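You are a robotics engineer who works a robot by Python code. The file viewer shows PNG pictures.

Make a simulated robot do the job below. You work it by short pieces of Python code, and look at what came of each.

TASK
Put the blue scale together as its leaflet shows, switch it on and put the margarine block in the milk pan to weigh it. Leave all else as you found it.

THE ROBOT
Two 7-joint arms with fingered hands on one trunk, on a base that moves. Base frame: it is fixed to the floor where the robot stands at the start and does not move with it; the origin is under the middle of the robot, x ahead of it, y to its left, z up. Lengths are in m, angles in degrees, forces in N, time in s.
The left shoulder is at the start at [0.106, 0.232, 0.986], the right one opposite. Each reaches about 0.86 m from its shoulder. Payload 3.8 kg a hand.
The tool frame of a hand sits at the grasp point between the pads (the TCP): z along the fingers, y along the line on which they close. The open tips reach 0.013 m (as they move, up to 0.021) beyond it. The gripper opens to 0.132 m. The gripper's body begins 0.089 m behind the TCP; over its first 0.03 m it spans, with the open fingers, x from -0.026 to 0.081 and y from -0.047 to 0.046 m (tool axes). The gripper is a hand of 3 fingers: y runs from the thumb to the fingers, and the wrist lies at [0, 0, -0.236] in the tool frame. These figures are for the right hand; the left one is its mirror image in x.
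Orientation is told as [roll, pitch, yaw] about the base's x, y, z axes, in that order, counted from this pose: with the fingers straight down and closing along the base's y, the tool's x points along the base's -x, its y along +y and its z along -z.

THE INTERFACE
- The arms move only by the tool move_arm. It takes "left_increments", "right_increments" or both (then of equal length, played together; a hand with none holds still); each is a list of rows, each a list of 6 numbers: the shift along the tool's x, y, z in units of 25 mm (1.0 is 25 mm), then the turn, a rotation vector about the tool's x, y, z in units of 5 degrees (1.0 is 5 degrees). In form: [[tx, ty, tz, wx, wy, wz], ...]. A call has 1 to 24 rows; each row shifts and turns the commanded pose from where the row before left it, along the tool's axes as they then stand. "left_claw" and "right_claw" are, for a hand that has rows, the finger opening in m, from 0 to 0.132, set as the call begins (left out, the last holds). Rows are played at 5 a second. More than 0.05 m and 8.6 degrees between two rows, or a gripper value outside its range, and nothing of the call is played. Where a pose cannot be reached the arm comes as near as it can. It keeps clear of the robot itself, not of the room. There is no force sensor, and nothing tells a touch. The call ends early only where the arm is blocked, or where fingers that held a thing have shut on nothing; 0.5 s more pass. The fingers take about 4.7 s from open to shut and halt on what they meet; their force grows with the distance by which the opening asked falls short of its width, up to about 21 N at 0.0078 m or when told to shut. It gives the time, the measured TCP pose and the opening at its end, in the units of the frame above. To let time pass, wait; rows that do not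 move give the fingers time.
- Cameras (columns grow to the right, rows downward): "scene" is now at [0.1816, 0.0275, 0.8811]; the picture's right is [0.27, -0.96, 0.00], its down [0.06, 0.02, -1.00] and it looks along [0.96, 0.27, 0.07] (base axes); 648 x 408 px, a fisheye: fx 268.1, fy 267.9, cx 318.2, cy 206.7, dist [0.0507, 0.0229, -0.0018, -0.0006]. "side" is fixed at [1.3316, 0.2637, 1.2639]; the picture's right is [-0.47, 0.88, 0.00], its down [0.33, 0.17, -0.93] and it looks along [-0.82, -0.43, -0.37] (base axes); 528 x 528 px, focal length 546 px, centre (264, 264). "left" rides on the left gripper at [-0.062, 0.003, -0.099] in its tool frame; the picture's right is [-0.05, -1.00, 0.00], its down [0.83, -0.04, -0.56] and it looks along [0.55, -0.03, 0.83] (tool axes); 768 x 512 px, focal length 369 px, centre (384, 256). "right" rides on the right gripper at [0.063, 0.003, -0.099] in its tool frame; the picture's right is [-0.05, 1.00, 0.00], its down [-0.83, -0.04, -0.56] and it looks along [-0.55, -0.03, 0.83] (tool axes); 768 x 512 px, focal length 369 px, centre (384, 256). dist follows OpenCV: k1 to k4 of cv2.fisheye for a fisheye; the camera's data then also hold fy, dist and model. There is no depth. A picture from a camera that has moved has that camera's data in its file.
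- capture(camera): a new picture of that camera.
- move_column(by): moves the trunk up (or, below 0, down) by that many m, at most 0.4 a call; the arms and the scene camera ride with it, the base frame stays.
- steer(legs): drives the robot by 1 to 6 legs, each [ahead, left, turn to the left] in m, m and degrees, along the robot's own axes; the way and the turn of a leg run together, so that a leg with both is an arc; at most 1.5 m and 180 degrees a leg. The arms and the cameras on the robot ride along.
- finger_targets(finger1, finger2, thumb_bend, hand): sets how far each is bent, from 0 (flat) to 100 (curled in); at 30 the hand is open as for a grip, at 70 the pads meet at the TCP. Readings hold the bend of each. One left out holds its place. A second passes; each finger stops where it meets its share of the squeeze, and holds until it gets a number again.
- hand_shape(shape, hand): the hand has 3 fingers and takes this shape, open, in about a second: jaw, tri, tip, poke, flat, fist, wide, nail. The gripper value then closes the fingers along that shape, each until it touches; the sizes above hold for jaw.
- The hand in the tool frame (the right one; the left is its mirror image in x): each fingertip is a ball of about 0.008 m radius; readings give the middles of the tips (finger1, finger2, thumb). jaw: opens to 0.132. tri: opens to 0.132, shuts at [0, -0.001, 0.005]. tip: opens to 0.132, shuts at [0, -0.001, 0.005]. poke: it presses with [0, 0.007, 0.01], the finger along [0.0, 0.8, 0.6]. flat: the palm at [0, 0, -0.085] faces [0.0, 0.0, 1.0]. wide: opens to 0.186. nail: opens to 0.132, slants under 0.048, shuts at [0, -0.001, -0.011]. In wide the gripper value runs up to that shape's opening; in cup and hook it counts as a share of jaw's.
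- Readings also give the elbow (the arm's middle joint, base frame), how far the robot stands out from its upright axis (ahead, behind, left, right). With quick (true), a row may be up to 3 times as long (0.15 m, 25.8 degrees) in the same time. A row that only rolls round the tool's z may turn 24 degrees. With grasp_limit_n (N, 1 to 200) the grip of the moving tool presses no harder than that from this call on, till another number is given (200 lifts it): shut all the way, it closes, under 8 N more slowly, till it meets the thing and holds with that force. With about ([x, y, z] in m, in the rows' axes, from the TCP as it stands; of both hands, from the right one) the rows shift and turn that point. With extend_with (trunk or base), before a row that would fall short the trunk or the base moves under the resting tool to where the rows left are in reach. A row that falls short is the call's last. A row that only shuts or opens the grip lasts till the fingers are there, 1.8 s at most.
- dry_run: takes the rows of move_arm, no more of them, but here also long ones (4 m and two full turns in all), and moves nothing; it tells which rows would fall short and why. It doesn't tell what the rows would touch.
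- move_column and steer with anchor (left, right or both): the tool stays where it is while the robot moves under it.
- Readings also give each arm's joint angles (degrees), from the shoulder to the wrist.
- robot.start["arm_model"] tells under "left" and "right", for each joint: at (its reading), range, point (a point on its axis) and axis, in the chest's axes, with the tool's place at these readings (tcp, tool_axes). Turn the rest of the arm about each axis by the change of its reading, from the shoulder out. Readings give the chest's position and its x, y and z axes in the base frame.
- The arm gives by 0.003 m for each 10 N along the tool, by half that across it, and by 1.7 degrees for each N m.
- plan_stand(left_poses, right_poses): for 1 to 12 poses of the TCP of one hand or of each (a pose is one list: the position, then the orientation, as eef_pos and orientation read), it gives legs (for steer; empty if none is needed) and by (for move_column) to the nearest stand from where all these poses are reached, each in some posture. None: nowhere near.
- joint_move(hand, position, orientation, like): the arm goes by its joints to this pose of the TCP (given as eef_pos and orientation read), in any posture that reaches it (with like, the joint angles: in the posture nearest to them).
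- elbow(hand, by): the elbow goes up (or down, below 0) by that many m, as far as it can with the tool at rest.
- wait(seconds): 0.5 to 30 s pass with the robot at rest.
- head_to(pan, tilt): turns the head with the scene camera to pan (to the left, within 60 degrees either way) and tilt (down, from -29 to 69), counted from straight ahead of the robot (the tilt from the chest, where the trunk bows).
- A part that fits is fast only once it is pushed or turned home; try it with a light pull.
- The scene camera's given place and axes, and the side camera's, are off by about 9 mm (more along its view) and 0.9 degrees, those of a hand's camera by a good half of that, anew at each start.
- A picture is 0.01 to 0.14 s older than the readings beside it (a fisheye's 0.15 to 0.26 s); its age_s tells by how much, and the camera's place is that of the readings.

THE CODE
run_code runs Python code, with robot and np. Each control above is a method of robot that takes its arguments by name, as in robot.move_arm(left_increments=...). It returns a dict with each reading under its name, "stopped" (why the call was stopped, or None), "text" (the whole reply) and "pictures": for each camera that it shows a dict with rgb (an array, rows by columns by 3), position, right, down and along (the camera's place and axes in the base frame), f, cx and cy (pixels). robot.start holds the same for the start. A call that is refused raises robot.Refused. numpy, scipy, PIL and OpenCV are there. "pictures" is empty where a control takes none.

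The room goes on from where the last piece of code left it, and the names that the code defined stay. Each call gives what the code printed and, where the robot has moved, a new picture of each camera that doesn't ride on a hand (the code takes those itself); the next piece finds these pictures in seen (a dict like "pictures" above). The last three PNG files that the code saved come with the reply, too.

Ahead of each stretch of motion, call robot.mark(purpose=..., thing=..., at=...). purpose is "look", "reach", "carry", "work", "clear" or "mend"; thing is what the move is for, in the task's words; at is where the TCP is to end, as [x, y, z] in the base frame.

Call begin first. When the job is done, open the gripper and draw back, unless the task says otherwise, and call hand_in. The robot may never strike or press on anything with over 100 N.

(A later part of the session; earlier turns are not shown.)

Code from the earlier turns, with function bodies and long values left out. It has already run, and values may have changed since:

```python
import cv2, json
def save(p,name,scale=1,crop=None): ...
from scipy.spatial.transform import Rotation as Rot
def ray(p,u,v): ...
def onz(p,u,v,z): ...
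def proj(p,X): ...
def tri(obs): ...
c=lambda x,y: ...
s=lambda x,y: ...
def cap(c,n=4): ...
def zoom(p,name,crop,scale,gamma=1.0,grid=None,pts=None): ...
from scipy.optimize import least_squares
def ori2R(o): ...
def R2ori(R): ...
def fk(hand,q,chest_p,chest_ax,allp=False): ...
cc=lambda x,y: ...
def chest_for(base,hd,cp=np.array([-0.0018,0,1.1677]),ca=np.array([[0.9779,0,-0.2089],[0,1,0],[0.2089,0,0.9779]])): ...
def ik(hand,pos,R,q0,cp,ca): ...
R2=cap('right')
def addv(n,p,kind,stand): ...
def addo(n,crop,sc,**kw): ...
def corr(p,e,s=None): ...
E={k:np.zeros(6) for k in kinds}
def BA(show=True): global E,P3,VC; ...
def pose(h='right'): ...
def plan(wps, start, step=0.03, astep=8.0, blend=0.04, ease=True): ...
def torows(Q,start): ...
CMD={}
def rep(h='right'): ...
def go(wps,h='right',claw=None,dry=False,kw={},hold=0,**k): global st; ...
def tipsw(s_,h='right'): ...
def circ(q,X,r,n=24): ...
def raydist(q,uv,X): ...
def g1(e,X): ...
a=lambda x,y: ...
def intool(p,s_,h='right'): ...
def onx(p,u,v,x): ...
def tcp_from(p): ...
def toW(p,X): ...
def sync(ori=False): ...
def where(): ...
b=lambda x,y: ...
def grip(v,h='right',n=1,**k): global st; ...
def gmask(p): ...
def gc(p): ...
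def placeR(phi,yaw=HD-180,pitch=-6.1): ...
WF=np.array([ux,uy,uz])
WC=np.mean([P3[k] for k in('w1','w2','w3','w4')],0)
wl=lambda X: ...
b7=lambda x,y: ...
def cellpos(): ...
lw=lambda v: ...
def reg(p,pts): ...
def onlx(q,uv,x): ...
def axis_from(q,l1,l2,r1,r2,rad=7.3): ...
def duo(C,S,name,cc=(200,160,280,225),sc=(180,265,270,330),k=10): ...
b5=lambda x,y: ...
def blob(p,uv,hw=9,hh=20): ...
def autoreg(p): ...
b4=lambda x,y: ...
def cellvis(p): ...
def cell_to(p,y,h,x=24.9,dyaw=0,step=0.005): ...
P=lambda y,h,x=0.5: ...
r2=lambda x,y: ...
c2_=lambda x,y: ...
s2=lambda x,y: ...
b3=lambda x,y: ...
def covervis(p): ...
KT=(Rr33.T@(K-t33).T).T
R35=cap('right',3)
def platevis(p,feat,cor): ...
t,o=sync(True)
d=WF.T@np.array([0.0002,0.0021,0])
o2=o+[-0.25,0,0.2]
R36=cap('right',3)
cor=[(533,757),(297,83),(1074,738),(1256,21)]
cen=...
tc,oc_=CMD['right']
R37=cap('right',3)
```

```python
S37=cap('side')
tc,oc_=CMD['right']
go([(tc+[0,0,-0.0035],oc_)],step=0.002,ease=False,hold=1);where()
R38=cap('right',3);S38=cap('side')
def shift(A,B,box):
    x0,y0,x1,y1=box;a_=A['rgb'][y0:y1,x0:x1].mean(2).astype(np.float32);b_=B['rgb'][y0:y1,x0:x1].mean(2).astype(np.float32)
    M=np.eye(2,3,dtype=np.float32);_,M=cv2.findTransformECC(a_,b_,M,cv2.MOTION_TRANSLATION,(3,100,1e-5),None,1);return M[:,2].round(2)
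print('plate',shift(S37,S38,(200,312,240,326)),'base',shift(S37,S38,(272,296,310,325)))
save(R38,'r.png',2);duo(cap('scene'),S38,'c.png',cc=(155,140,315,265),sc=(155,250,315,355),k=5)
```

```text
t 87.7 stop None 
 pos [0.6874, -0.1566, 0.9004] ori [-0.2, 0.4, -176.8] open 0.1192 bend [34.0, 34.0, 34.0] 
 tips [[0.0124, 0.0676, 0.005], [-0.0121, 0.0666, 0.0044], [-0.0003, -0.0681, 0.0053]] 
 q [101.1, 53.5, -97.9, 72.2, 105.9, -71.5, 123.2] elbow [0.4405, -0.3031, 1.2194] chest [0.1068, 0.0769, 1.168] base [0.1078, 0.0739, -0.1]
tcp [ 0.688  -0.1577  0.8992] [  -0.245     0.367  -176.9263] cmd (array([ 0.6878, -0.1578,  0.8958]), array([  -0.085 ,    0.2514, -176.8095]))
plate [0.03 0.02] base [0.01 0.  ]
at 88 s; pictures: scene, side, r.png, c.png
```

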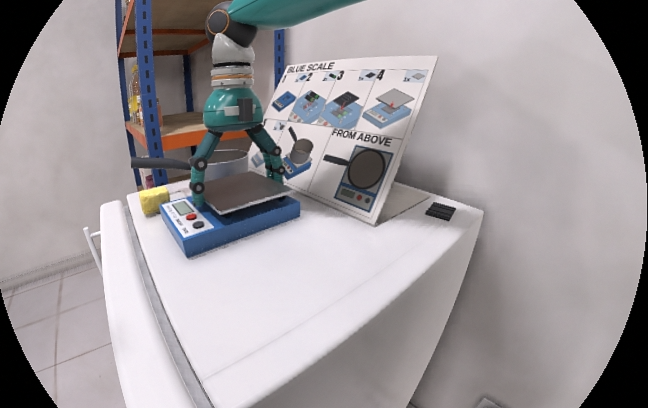

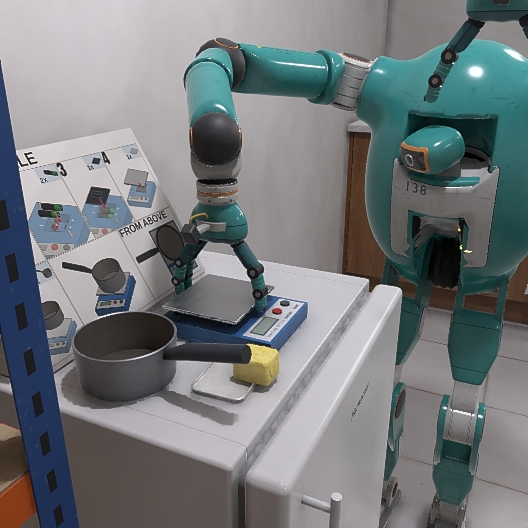

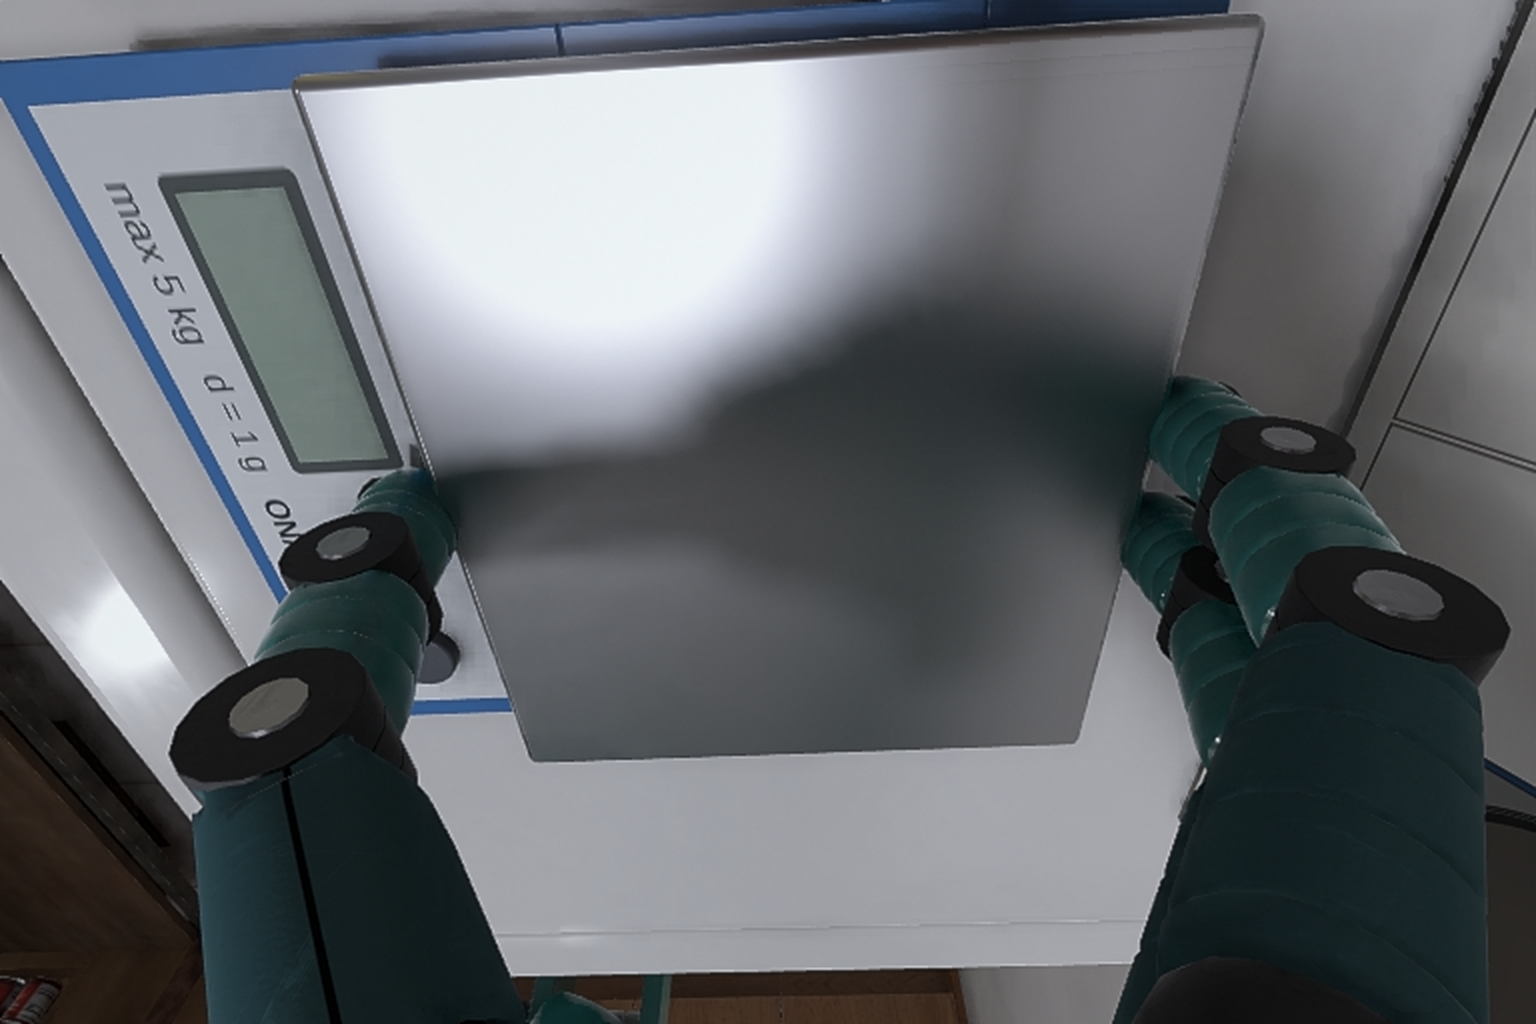

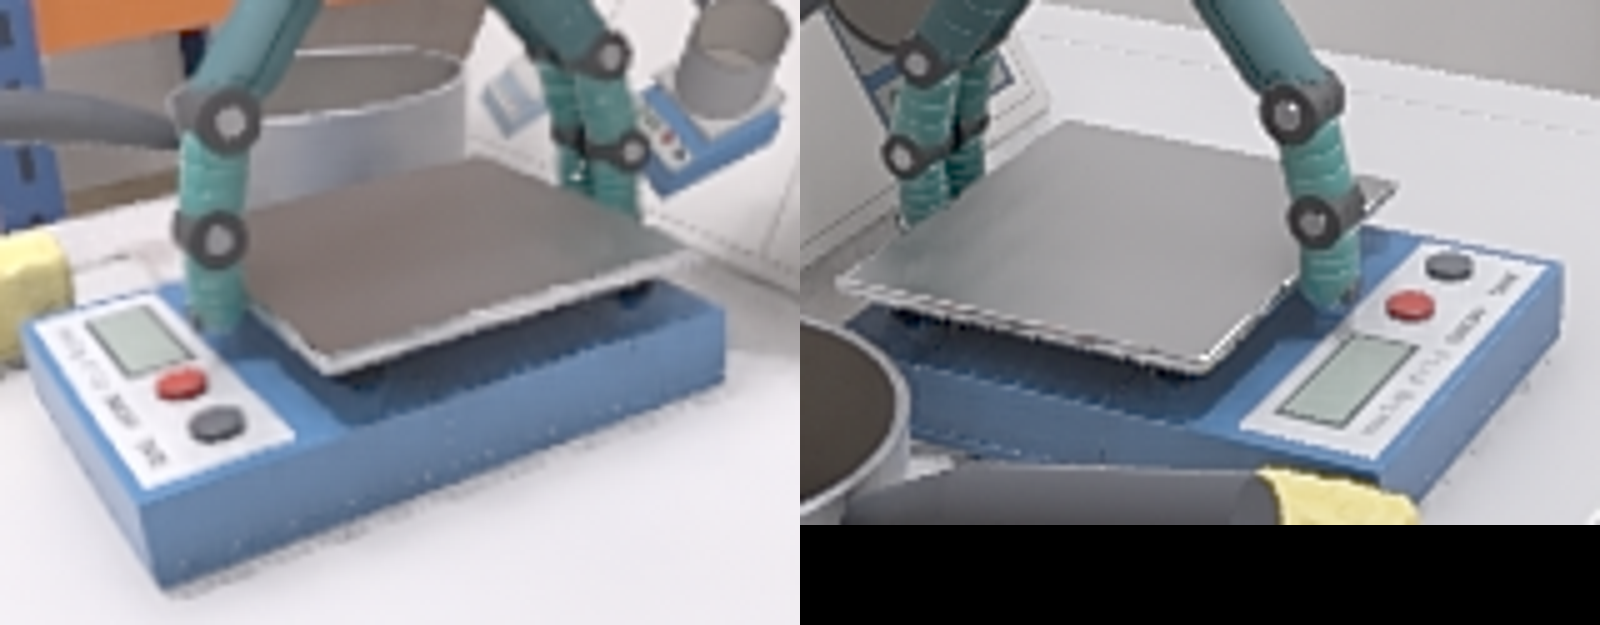

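```python
tc,oc_=CMD['right']
go([(tc+[0,0,0.007],oc_)],step=0.0025,ease=False);where()
R39=cap('right',3);S39=cap('side')
print('plate',shift(S38,S39,(200,312,240,326)),'base',shift(S38,S39,(272,296,310,325)),shift(S38,S39,(180,322,215,340)))
save(R39,'r.png',2);duo(cap('scene'),S39,'c.png',cc=(155,140,315,265),sc=(155,250,315,355),k=5)
```

```text
t 88.5 stop None 
 pos [0.6864, -0.1562, 0.9018] ori [-0.1, 0.2, -176.8] open 0.1192 bend [34.0, 34.0, 34.0] 
 tips [[0.0124, 0.0676, 0.005], [-0.0121, 0.0666, 0.0044], [-0.0003, -0.0681, 0.0053]] 
 q [101.4, 53.7, -97.8, 72.6, 105.9, -71.9, 123.4] elbow [0.4379, -0.3049, 1.2225] chest [0.1086, 0.0759, 1.1685] base [0.1078, 0.0739, -0.1]
tcp [ 0.6879 -0.1557  0.9013] [  -0.2819    0.1703 -176.8099] cmd (array([ 0.6878, -0.1578,  0.9028]), array([  -0.085 ,    0.2514, -176.8095]))
plate [-0.02 -0.08] base [-0.01 -0.  ] [0.05 0.02]
at 89 s; pictures: scene, side, r.png, c.png
```

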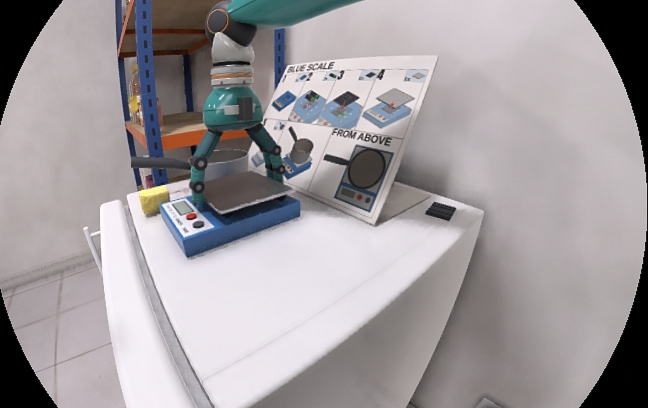

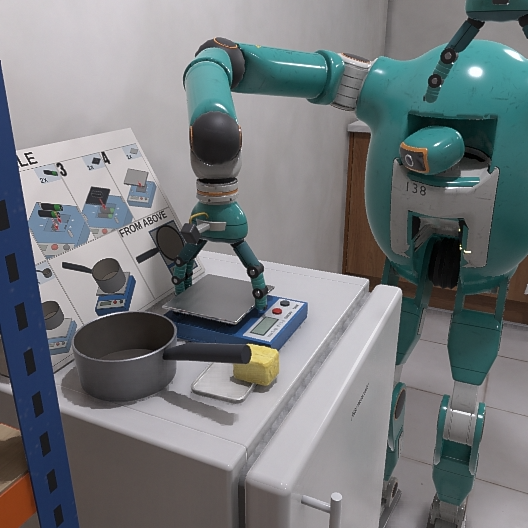

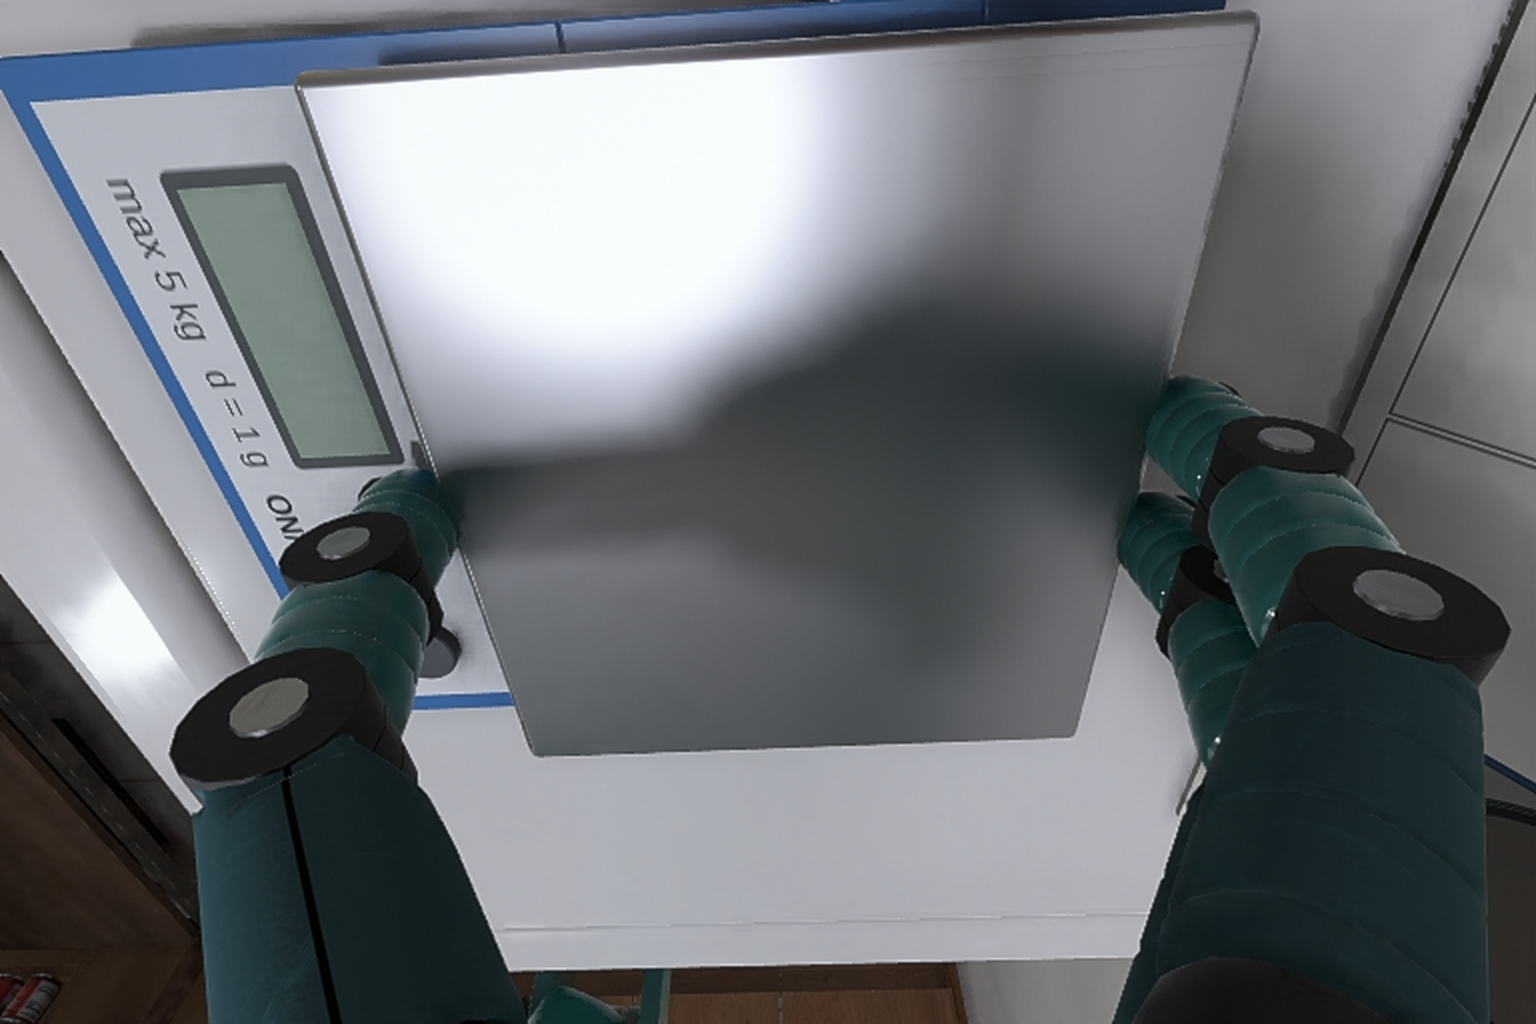

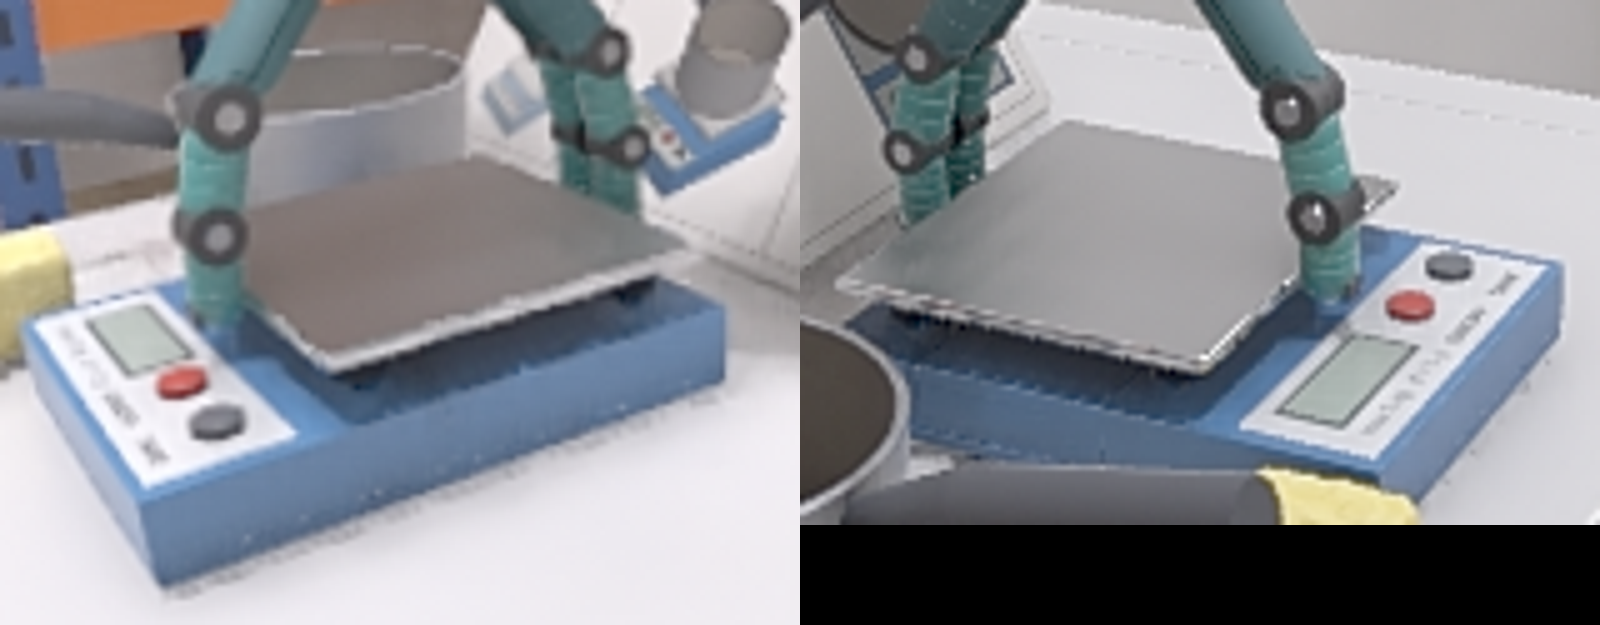

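```python
tc,oc_=CMD['right']
go([(tc+[0,0,0.0022],oc_)],step=0.0025,ease=False);where()
R40=cap('right',3);S40=cap('side')
print('plate',shift(S38,S40,(200,312,240,326)),shift(S38,S40,(160,300,185,313)),'base',shift(S38,S40,(272,296,310,325)),shift(S38,S40,(180,322,215,340)))
print('in hand: plate',shift(R39,R40,(585,2,640,40)),shift(R39,R40,(255,360,300,390)),'base',shift(R39,R40,(45,75,130,160)),shift(R39,R40,(260,4,300,24)))
save(R40,'r.png',2);duo(cap('scene'),S40,'c.png',cc=(155,140,315,265),sc=(155,250,315,355),k=5)
```

```text
t 89.3 stop None 
 pos [0.6873, -0.1558, 0.9045] ori [-0.2, 0.2, -176.9] open 0.1192 bend [34.0, 34.0, 34.0] 
 tips [[0.0124, 0.0676, 0.005], [-0.0121, 0.0666, 0.0044], [-0.0003, -0.0681, 0.0053]] 
 q [101.5, 53.7, -97.6, 72.5, 106.0, -72.2, 123.5] elbow [0.4369, -0.3039, 1.2207] chest [0.1082, 0.076, 1.1687] base [0.1078, 0.0739, -0.1]
tcp [ 0.6872 -0.1556  0.9047] [  -0.1893    0.1857 -176.9884] cmd (array([ 0.6878, -0.1578,  0.905 ]), array([  -0.085 ,    0.2514, -176.8095]))
plate [ 0.08 -2.12] [ 0.8  -1.82] base [0.41 0.14] [ 0.28 -0.05]
in hand: plate [0.42 1.36] [ 0.37 -0.52] base [ 6.15 -1.64] [2.49 0.67]
at 89 s; pictures: scene, side, r.png, c.png
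```

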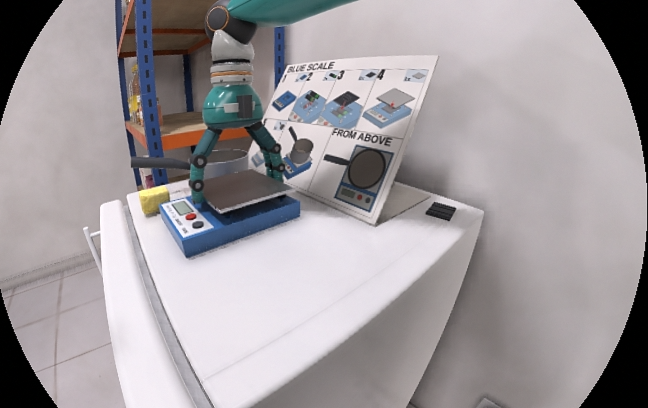

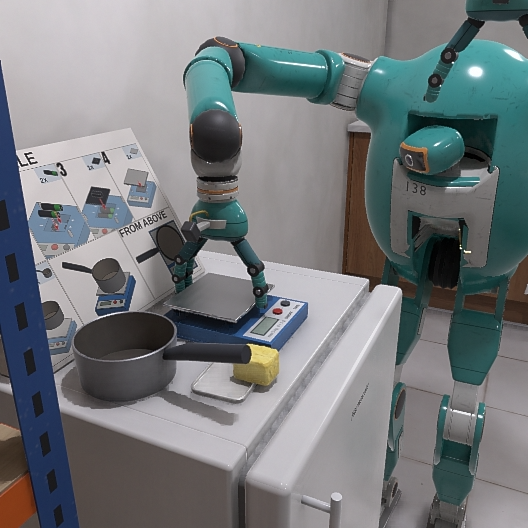

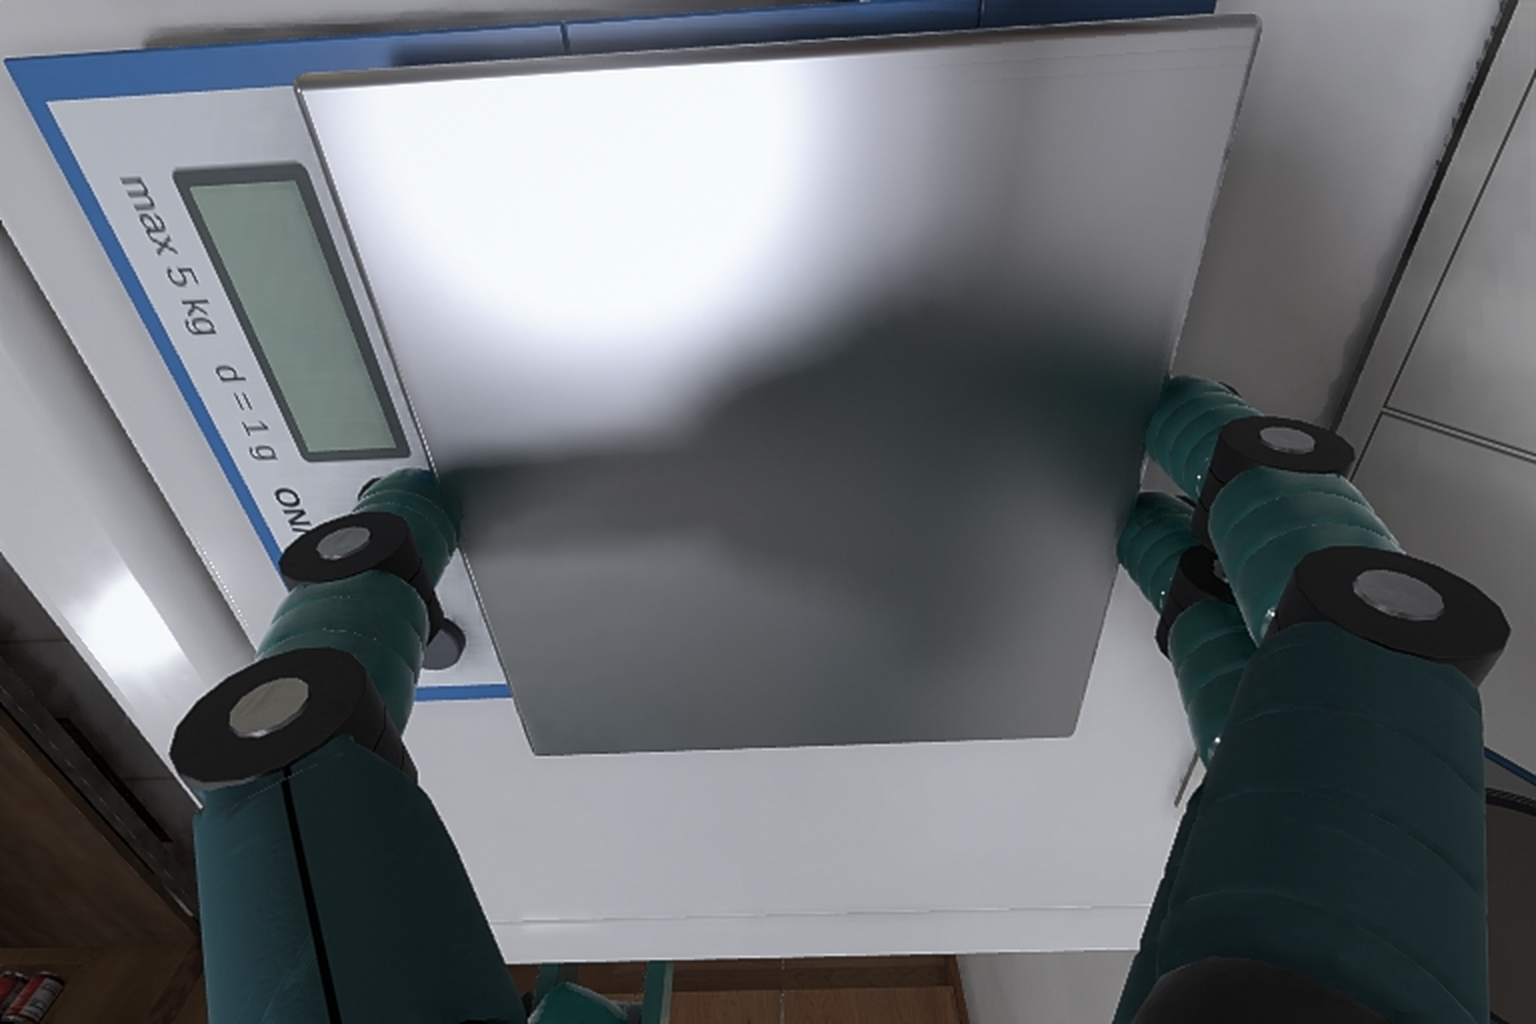

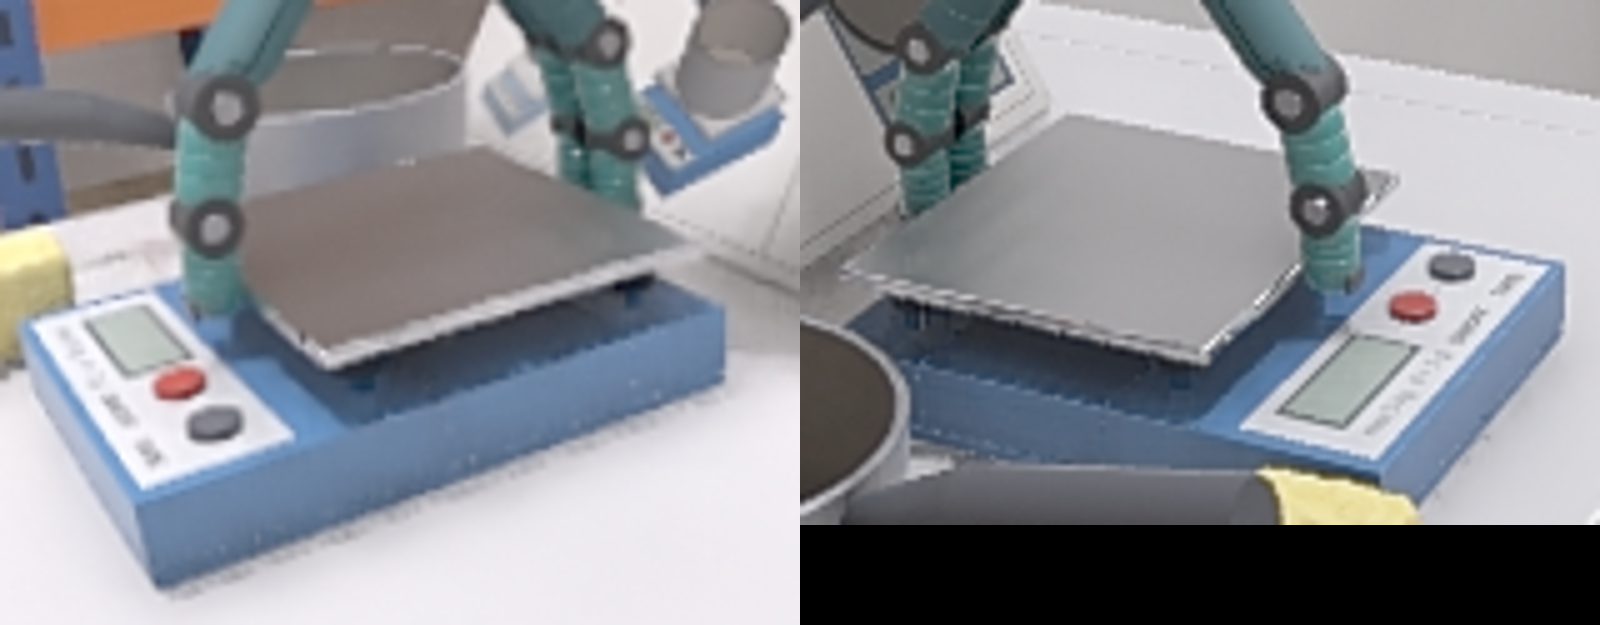

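```python
robot.mark(purpose='work',thing='platform of the blue scale',at=[0.688,-0.157,0.901])
tc,oc_=CMD['right']
go([(tc+[0,0,0.011],oc_)],step=0.004,ease=False);where()
R41=cap('right',3);S41=cap('side')
print('base',shift(S40,S41,(272,296,310,325)))
print('in hand: plate',shift(R40,R41,(585,2,640,40)),shift(R40,R41,(255,360,300,390)))
save(R41,'r.png',2);duo(cap('scene'),S41,'c.png',cc=(155,140,315,265),sc=(155,250,315,355),k=5)
```

```text
t 90.7 stop None 
 pos [0.6864, -0.1556, 0.9159] ori [-0.2, 0.2, -176.8] open 0.1191 bend [34.0, 34.0, 34.0] 
 tips [[0.0118, 0.0666, 0.0055], [-0.0124, 0.0674, 0.0054], [0.0004, -0.0692, 0.0052]] 
 q [102.3, 54.3, -97.2, 72.9, 106.3, -73.2, 123.4] elbow [0.4373, -0.3044, 1.2301] chest [0.1082, 0.0762, 1.1687] base [0.1078, 0.0739, -0.1]
tcp [ 0.6885 -0.1556  0.9148] [  -0.2485    0.1635 -176.9122] cmd (array([ 0.6878, -0.1578,  0.916 ]), array([  -0.085 ,    0.2514, -176.8095]))
base [-0.01  0.01]
in hand: plate [-2.42 -0.3 ] [-0.93  1.08]
at 91 s; pictures: scene, side, r.png, c.png
```

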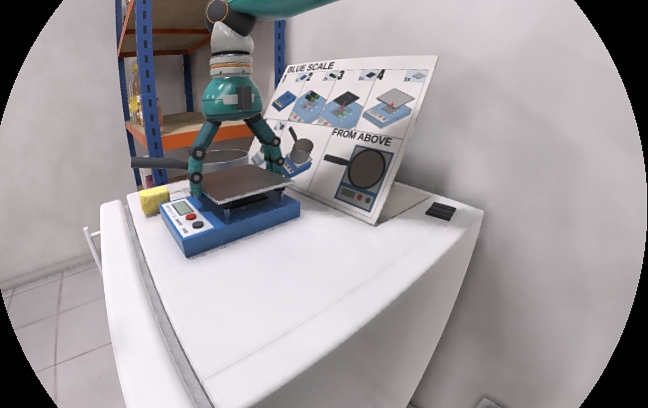

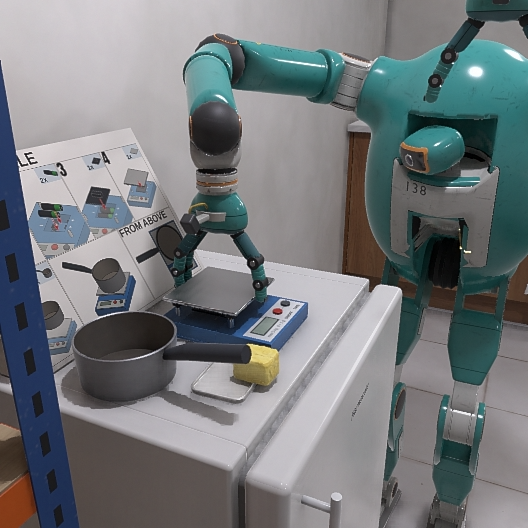

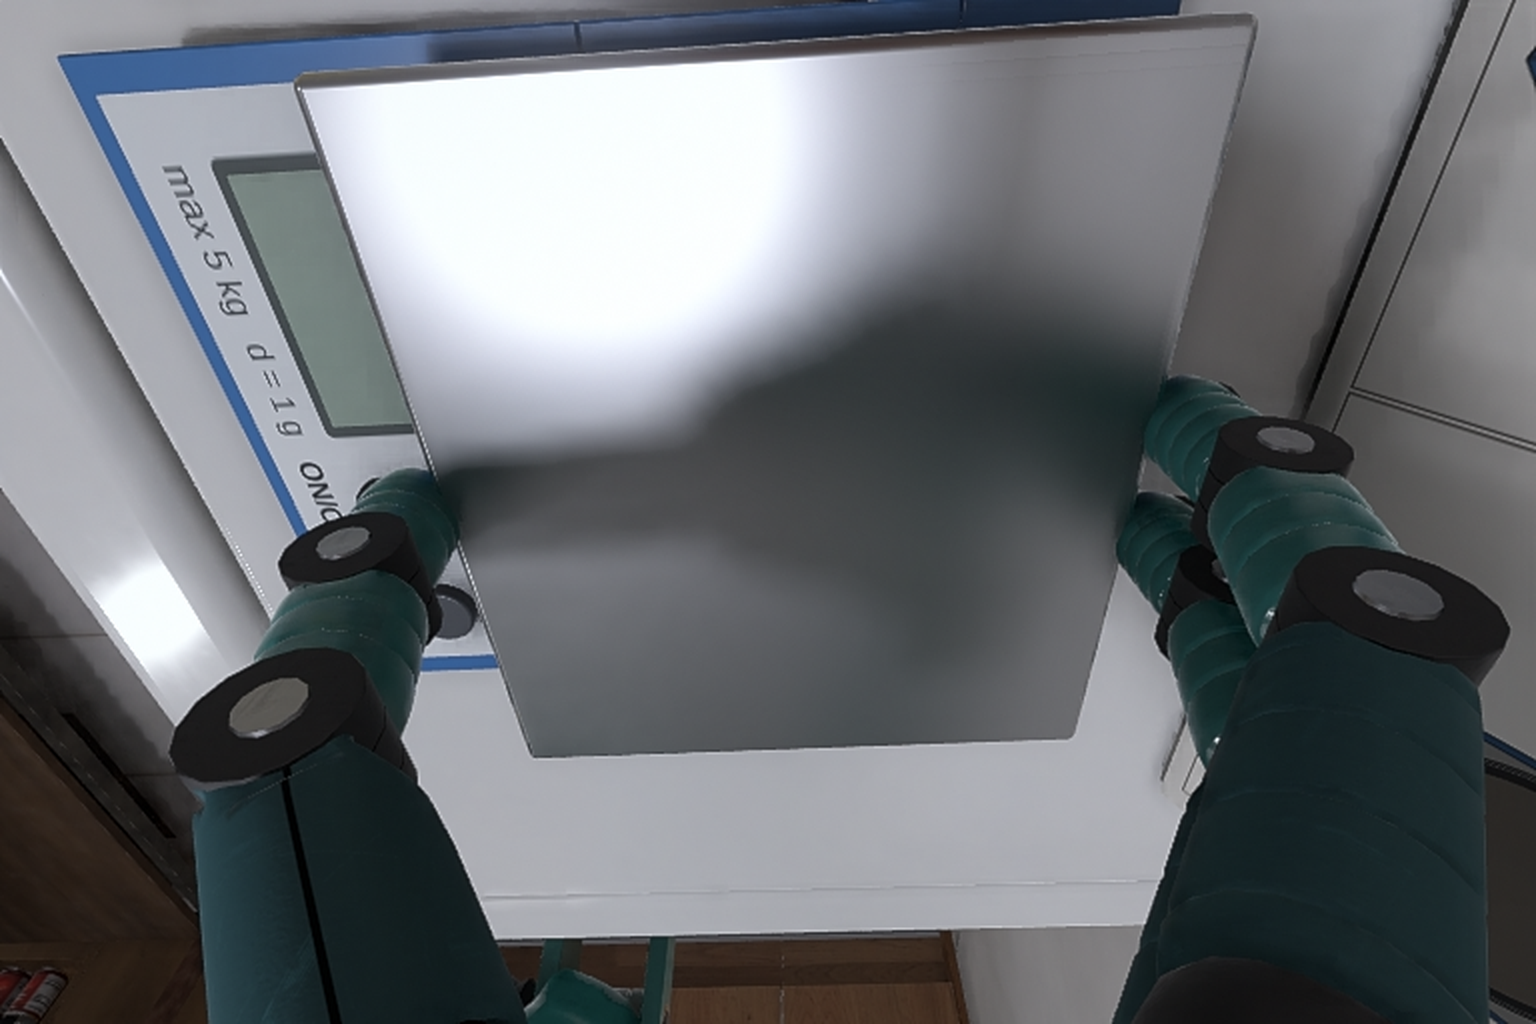

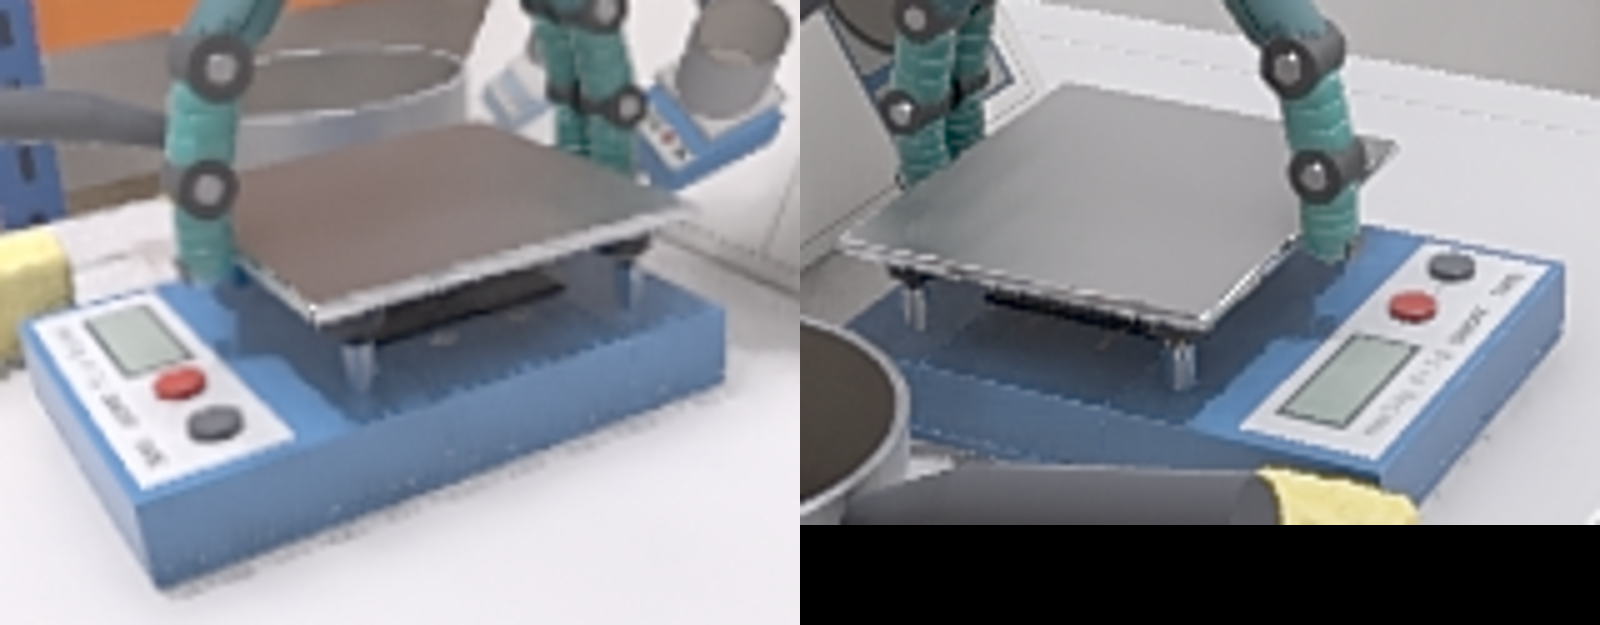

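```python
cor=[(531,759),(295,84),(1074,739),(1257,23)]
cen,ang=platevis(R41,[((57,57),(71.7,116.9)),((96,95),(65.9,114.1)),((576,21),(71.7,30.8)),((962,10),(None,-30.8)),((1180,5),(None,-65.6)),((460,670),(-71.8,None)),((297,533),(None,117.0))],cor)
tc,oc_=CMD['right']
d=WF.T@np.array([-1.4-cen[0],-cen[1],0])/1000;print(d)
if np.linalg.norm(d)<0.002:
    o2=oc_+[0,0,-ang]
    go([(tc+d+[0,0,-0.002],o2),(tc+d+[0,0,-0.0235],o2)],step=0.0025,blend=0.0005,ease=False,hold=1,kw=dict(grasp_limit_n=20));where()
    R42=cap('right',3);S42=cap('side')
    print('plate',shift(S38,S42,(200,312,240,326)),shift(S38,S42,(160,300,185,313)),'base',shift(S38,S42,(272,296,310,325)))
    save(R42,'r.png',2);duo(cap('scene'),S42,'c.png',cc=(155,140,315,265),sc=(155,250,315,355),k=5)
```

```text
reg [-2.1355 -1.8268 -0.547  -0.4362] [-0.12  0.31  0.02 -0.26  0.03 -0.03 -0.2   0.13  0.08  0.06 -0.11 -0.09 -0.03 -0.02]
[[-70.08  63.02  31.35]
 [ 66.68  61.97  31.28]
 [-69.77 -62.21  31.06]
 [ 66.49 -61.46  31.  ]]
centre [-1.6701  0.3299 31.1707] angle -0.01803395378789229
[ 0.0003 -0.0003  0.    ]
t 93.1 stop None 
 pos [0.6867, -0.1566, 0.8982] ori [0.0, 0.5, -176.9] open 0.1184 bend [34.0, 35.0, 34.0] 
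 tips [[0.0124, 0.0666, 0.0057], [-0.0123, 0.0675, 0.0063], [0.0001, -0.0684, 0.0042]] 
 q [101.3, 53.2, -98.9, 72.2, 106.1, -70.8, 123.3] elbow [0.4364, -0.3041, 1.2199] chest [0.1065, 0.077, 1.1684] base [0.1078, 0.0739, -0.1]
tcp [ 0.6876 -0.1568  0.8987] [   0.0414    0.4297 -176.8379] cmd (array([ 0.6881, -0.1581,  0.8925]), array([  -0.085 ,    0.2514, -176.7915]))
plate [-0.16 -0.12] [ 0.42 -0.23] base [0.4  0.12]
at 93 s; pictures: scene, side, r.png, c.png
```

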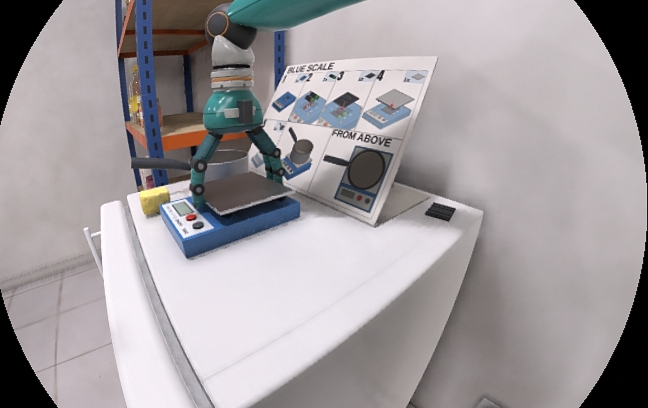

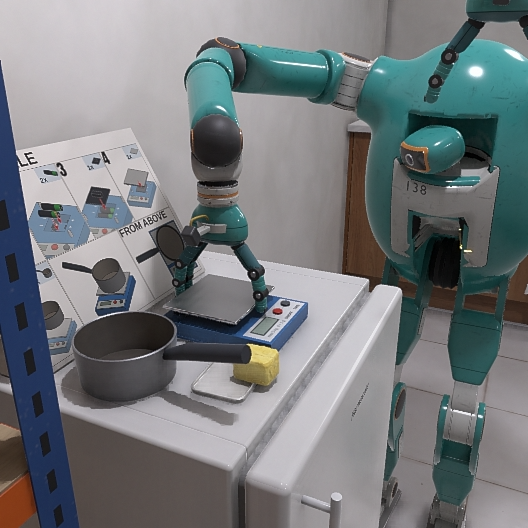

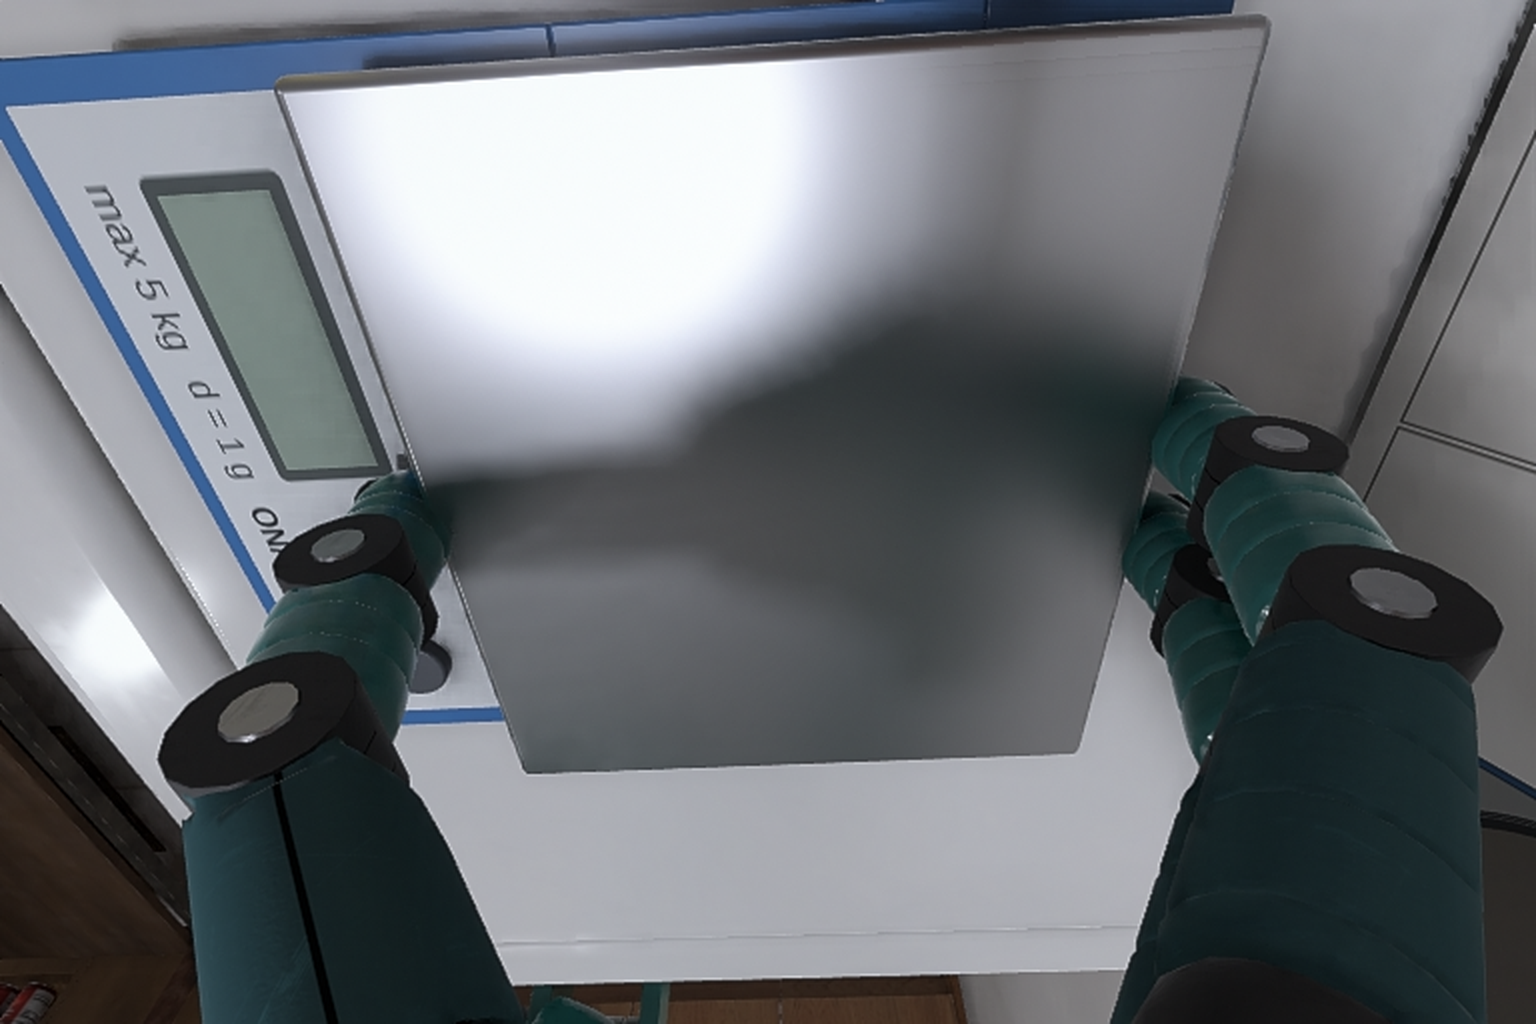

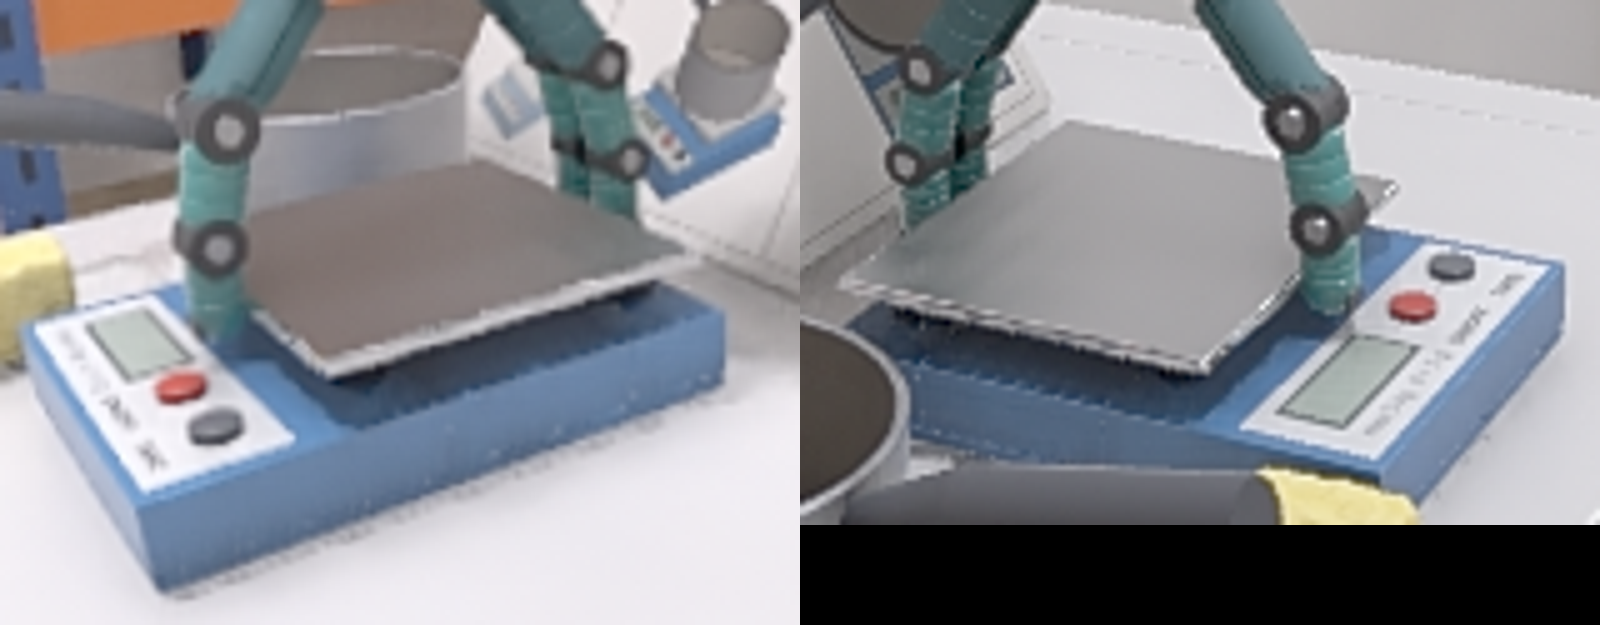

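```python
robot.mark(purpose='clear',thing='platform of the blue scale',at=[0.63,-0.17,0.99])
tc,oc_=CMD['right']
go([(tc+[0,0,0.0055],oc_)],step=0.006,ease=False,claw=0.132,hold=2)
tc,oc_=CMD['right']
go([(tc+[0,0,0.04],oc_),((0.63,-0.17,0.99),(0,0,-130))],step=0.02,blend=0.015)
S43=cap('side');C43=cap('scene');R43=cap('right',3)
print('plate',shift(S42,S43,(200,312,240,326)),shift(S42,S43,(160,303,185,313)),'base',shift(S42,S43,(272,296,310,325)))
zoom(R2,'a.png',(305,330,535,470),6.5,0.7);zoom(S43,'b.png',(60,295,300,420),6,0.7);zoom(C43,'c.png',(70,110,310,280),6,0.7)
```

```text
t 94.2 stop None 
 pos [0.6866, -0.1557, 0.8966] ori [-0.2, 0.2, -177.0] open 0.1312 bend [30.0, 30.0, 30.0] 
 tips [[0.0123, 0.0743, 0.0047], [-0.0111, 0.0738, 0.0055], [0.0002, -0.0763, 0.0039]] 
 q [101.2, 53.2, -98.7, 72.2, 106.3, -70.9, 123.2] elbow [0.4399, -0.3039, 1.2196] chest [0.1086, 0.0771, 1.1686] base [0.1078, 0.0739, -0.1]
t 96.4 stop None 
 pos [0.6286, -0.168, 0.9901] ori [-0.2, 0.1, -130.4] open 0.1317 bend [30.0, 30.0, 30.0] 
 tips [[0.0123, 0.0743, 0.0047], [-0.0111, 0.0738, 0.0055], [0.0002, -0.0763, 0.0039]] 
 q [107.5, 66.5, -92.7, 90.6, 106.4, -80.1, 84.3] elbow [0.3996, -0.3515, 1.2691] chest [0.1085, 0.0771, 1.1688] base [0.1078, 0.0739, -0.1]
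Traceback (most recent call last):
  File "code68", line 8, in <module>
    print('plate',shift(S42,S43,(200,312,240,326)),shift(S42,S43,(160,303,185,313)),'base',shift(S42,S43,(272,296,310,325)))
                                                   ~~~~~^^^^^^^^^^^^^^^^^^^^^^^^^^^
  File "code63", line 8, in shift
    M=np.eye(2,3,dtype=np.float32);_,M=cv2.findTransformECC(a_,b_,M,cv2.MOTION_TRANSLATION,(3,100,1e-5),None,1);return M[:,2].round(2)
                                       ~~~~~~~~~~~~~~~~~~~~^^^^^^^^^^^^^^^^^^^^^^^^^^^^^^^^^^^^^^^^^^^^^^^^^^^^
cv2.error: OpenCV(4.12.0) /io/opencv/modules/video/src/ecc.cpp:589: error: (-7:Iterations do not converge) The algorithm stopped before its convergence. The correlation is going to be minimized. Images may be uncorrelated or non-overlapped in function 'findTransformECC'
at 96 s; pictures: scene, side
```

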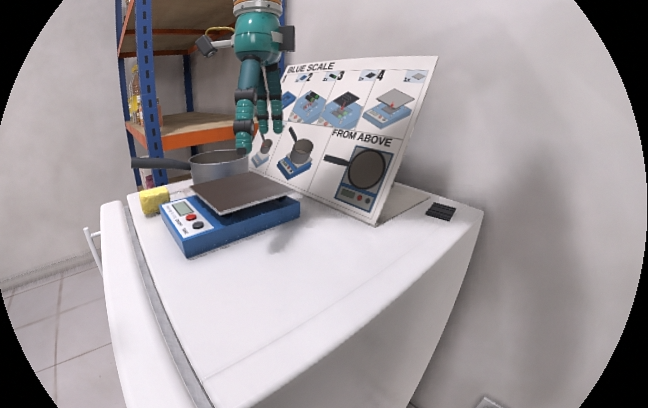

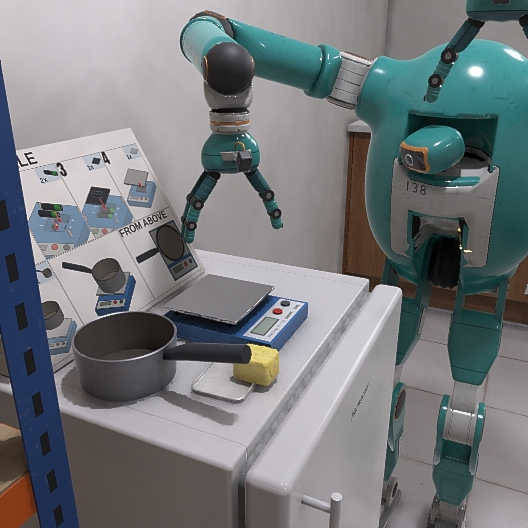

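```python
print('plate',shift(S42,S43,(215,312,245,328)),'base',shift(S42,S43,(272,296,310,325)))
zoom(R2,'a.png',(305,330,535,470),6.5,0.7);zoom(S43,'b.png',(60,295,300,420),6,0.7);zoom(C43,'c.png',(70,110,310,280),6,0.7)
```

```text
plate [-0.04 -0.07] base [ 0.03 -0.03]
at 96 s; pictures: a.png, b.png, c.png
```

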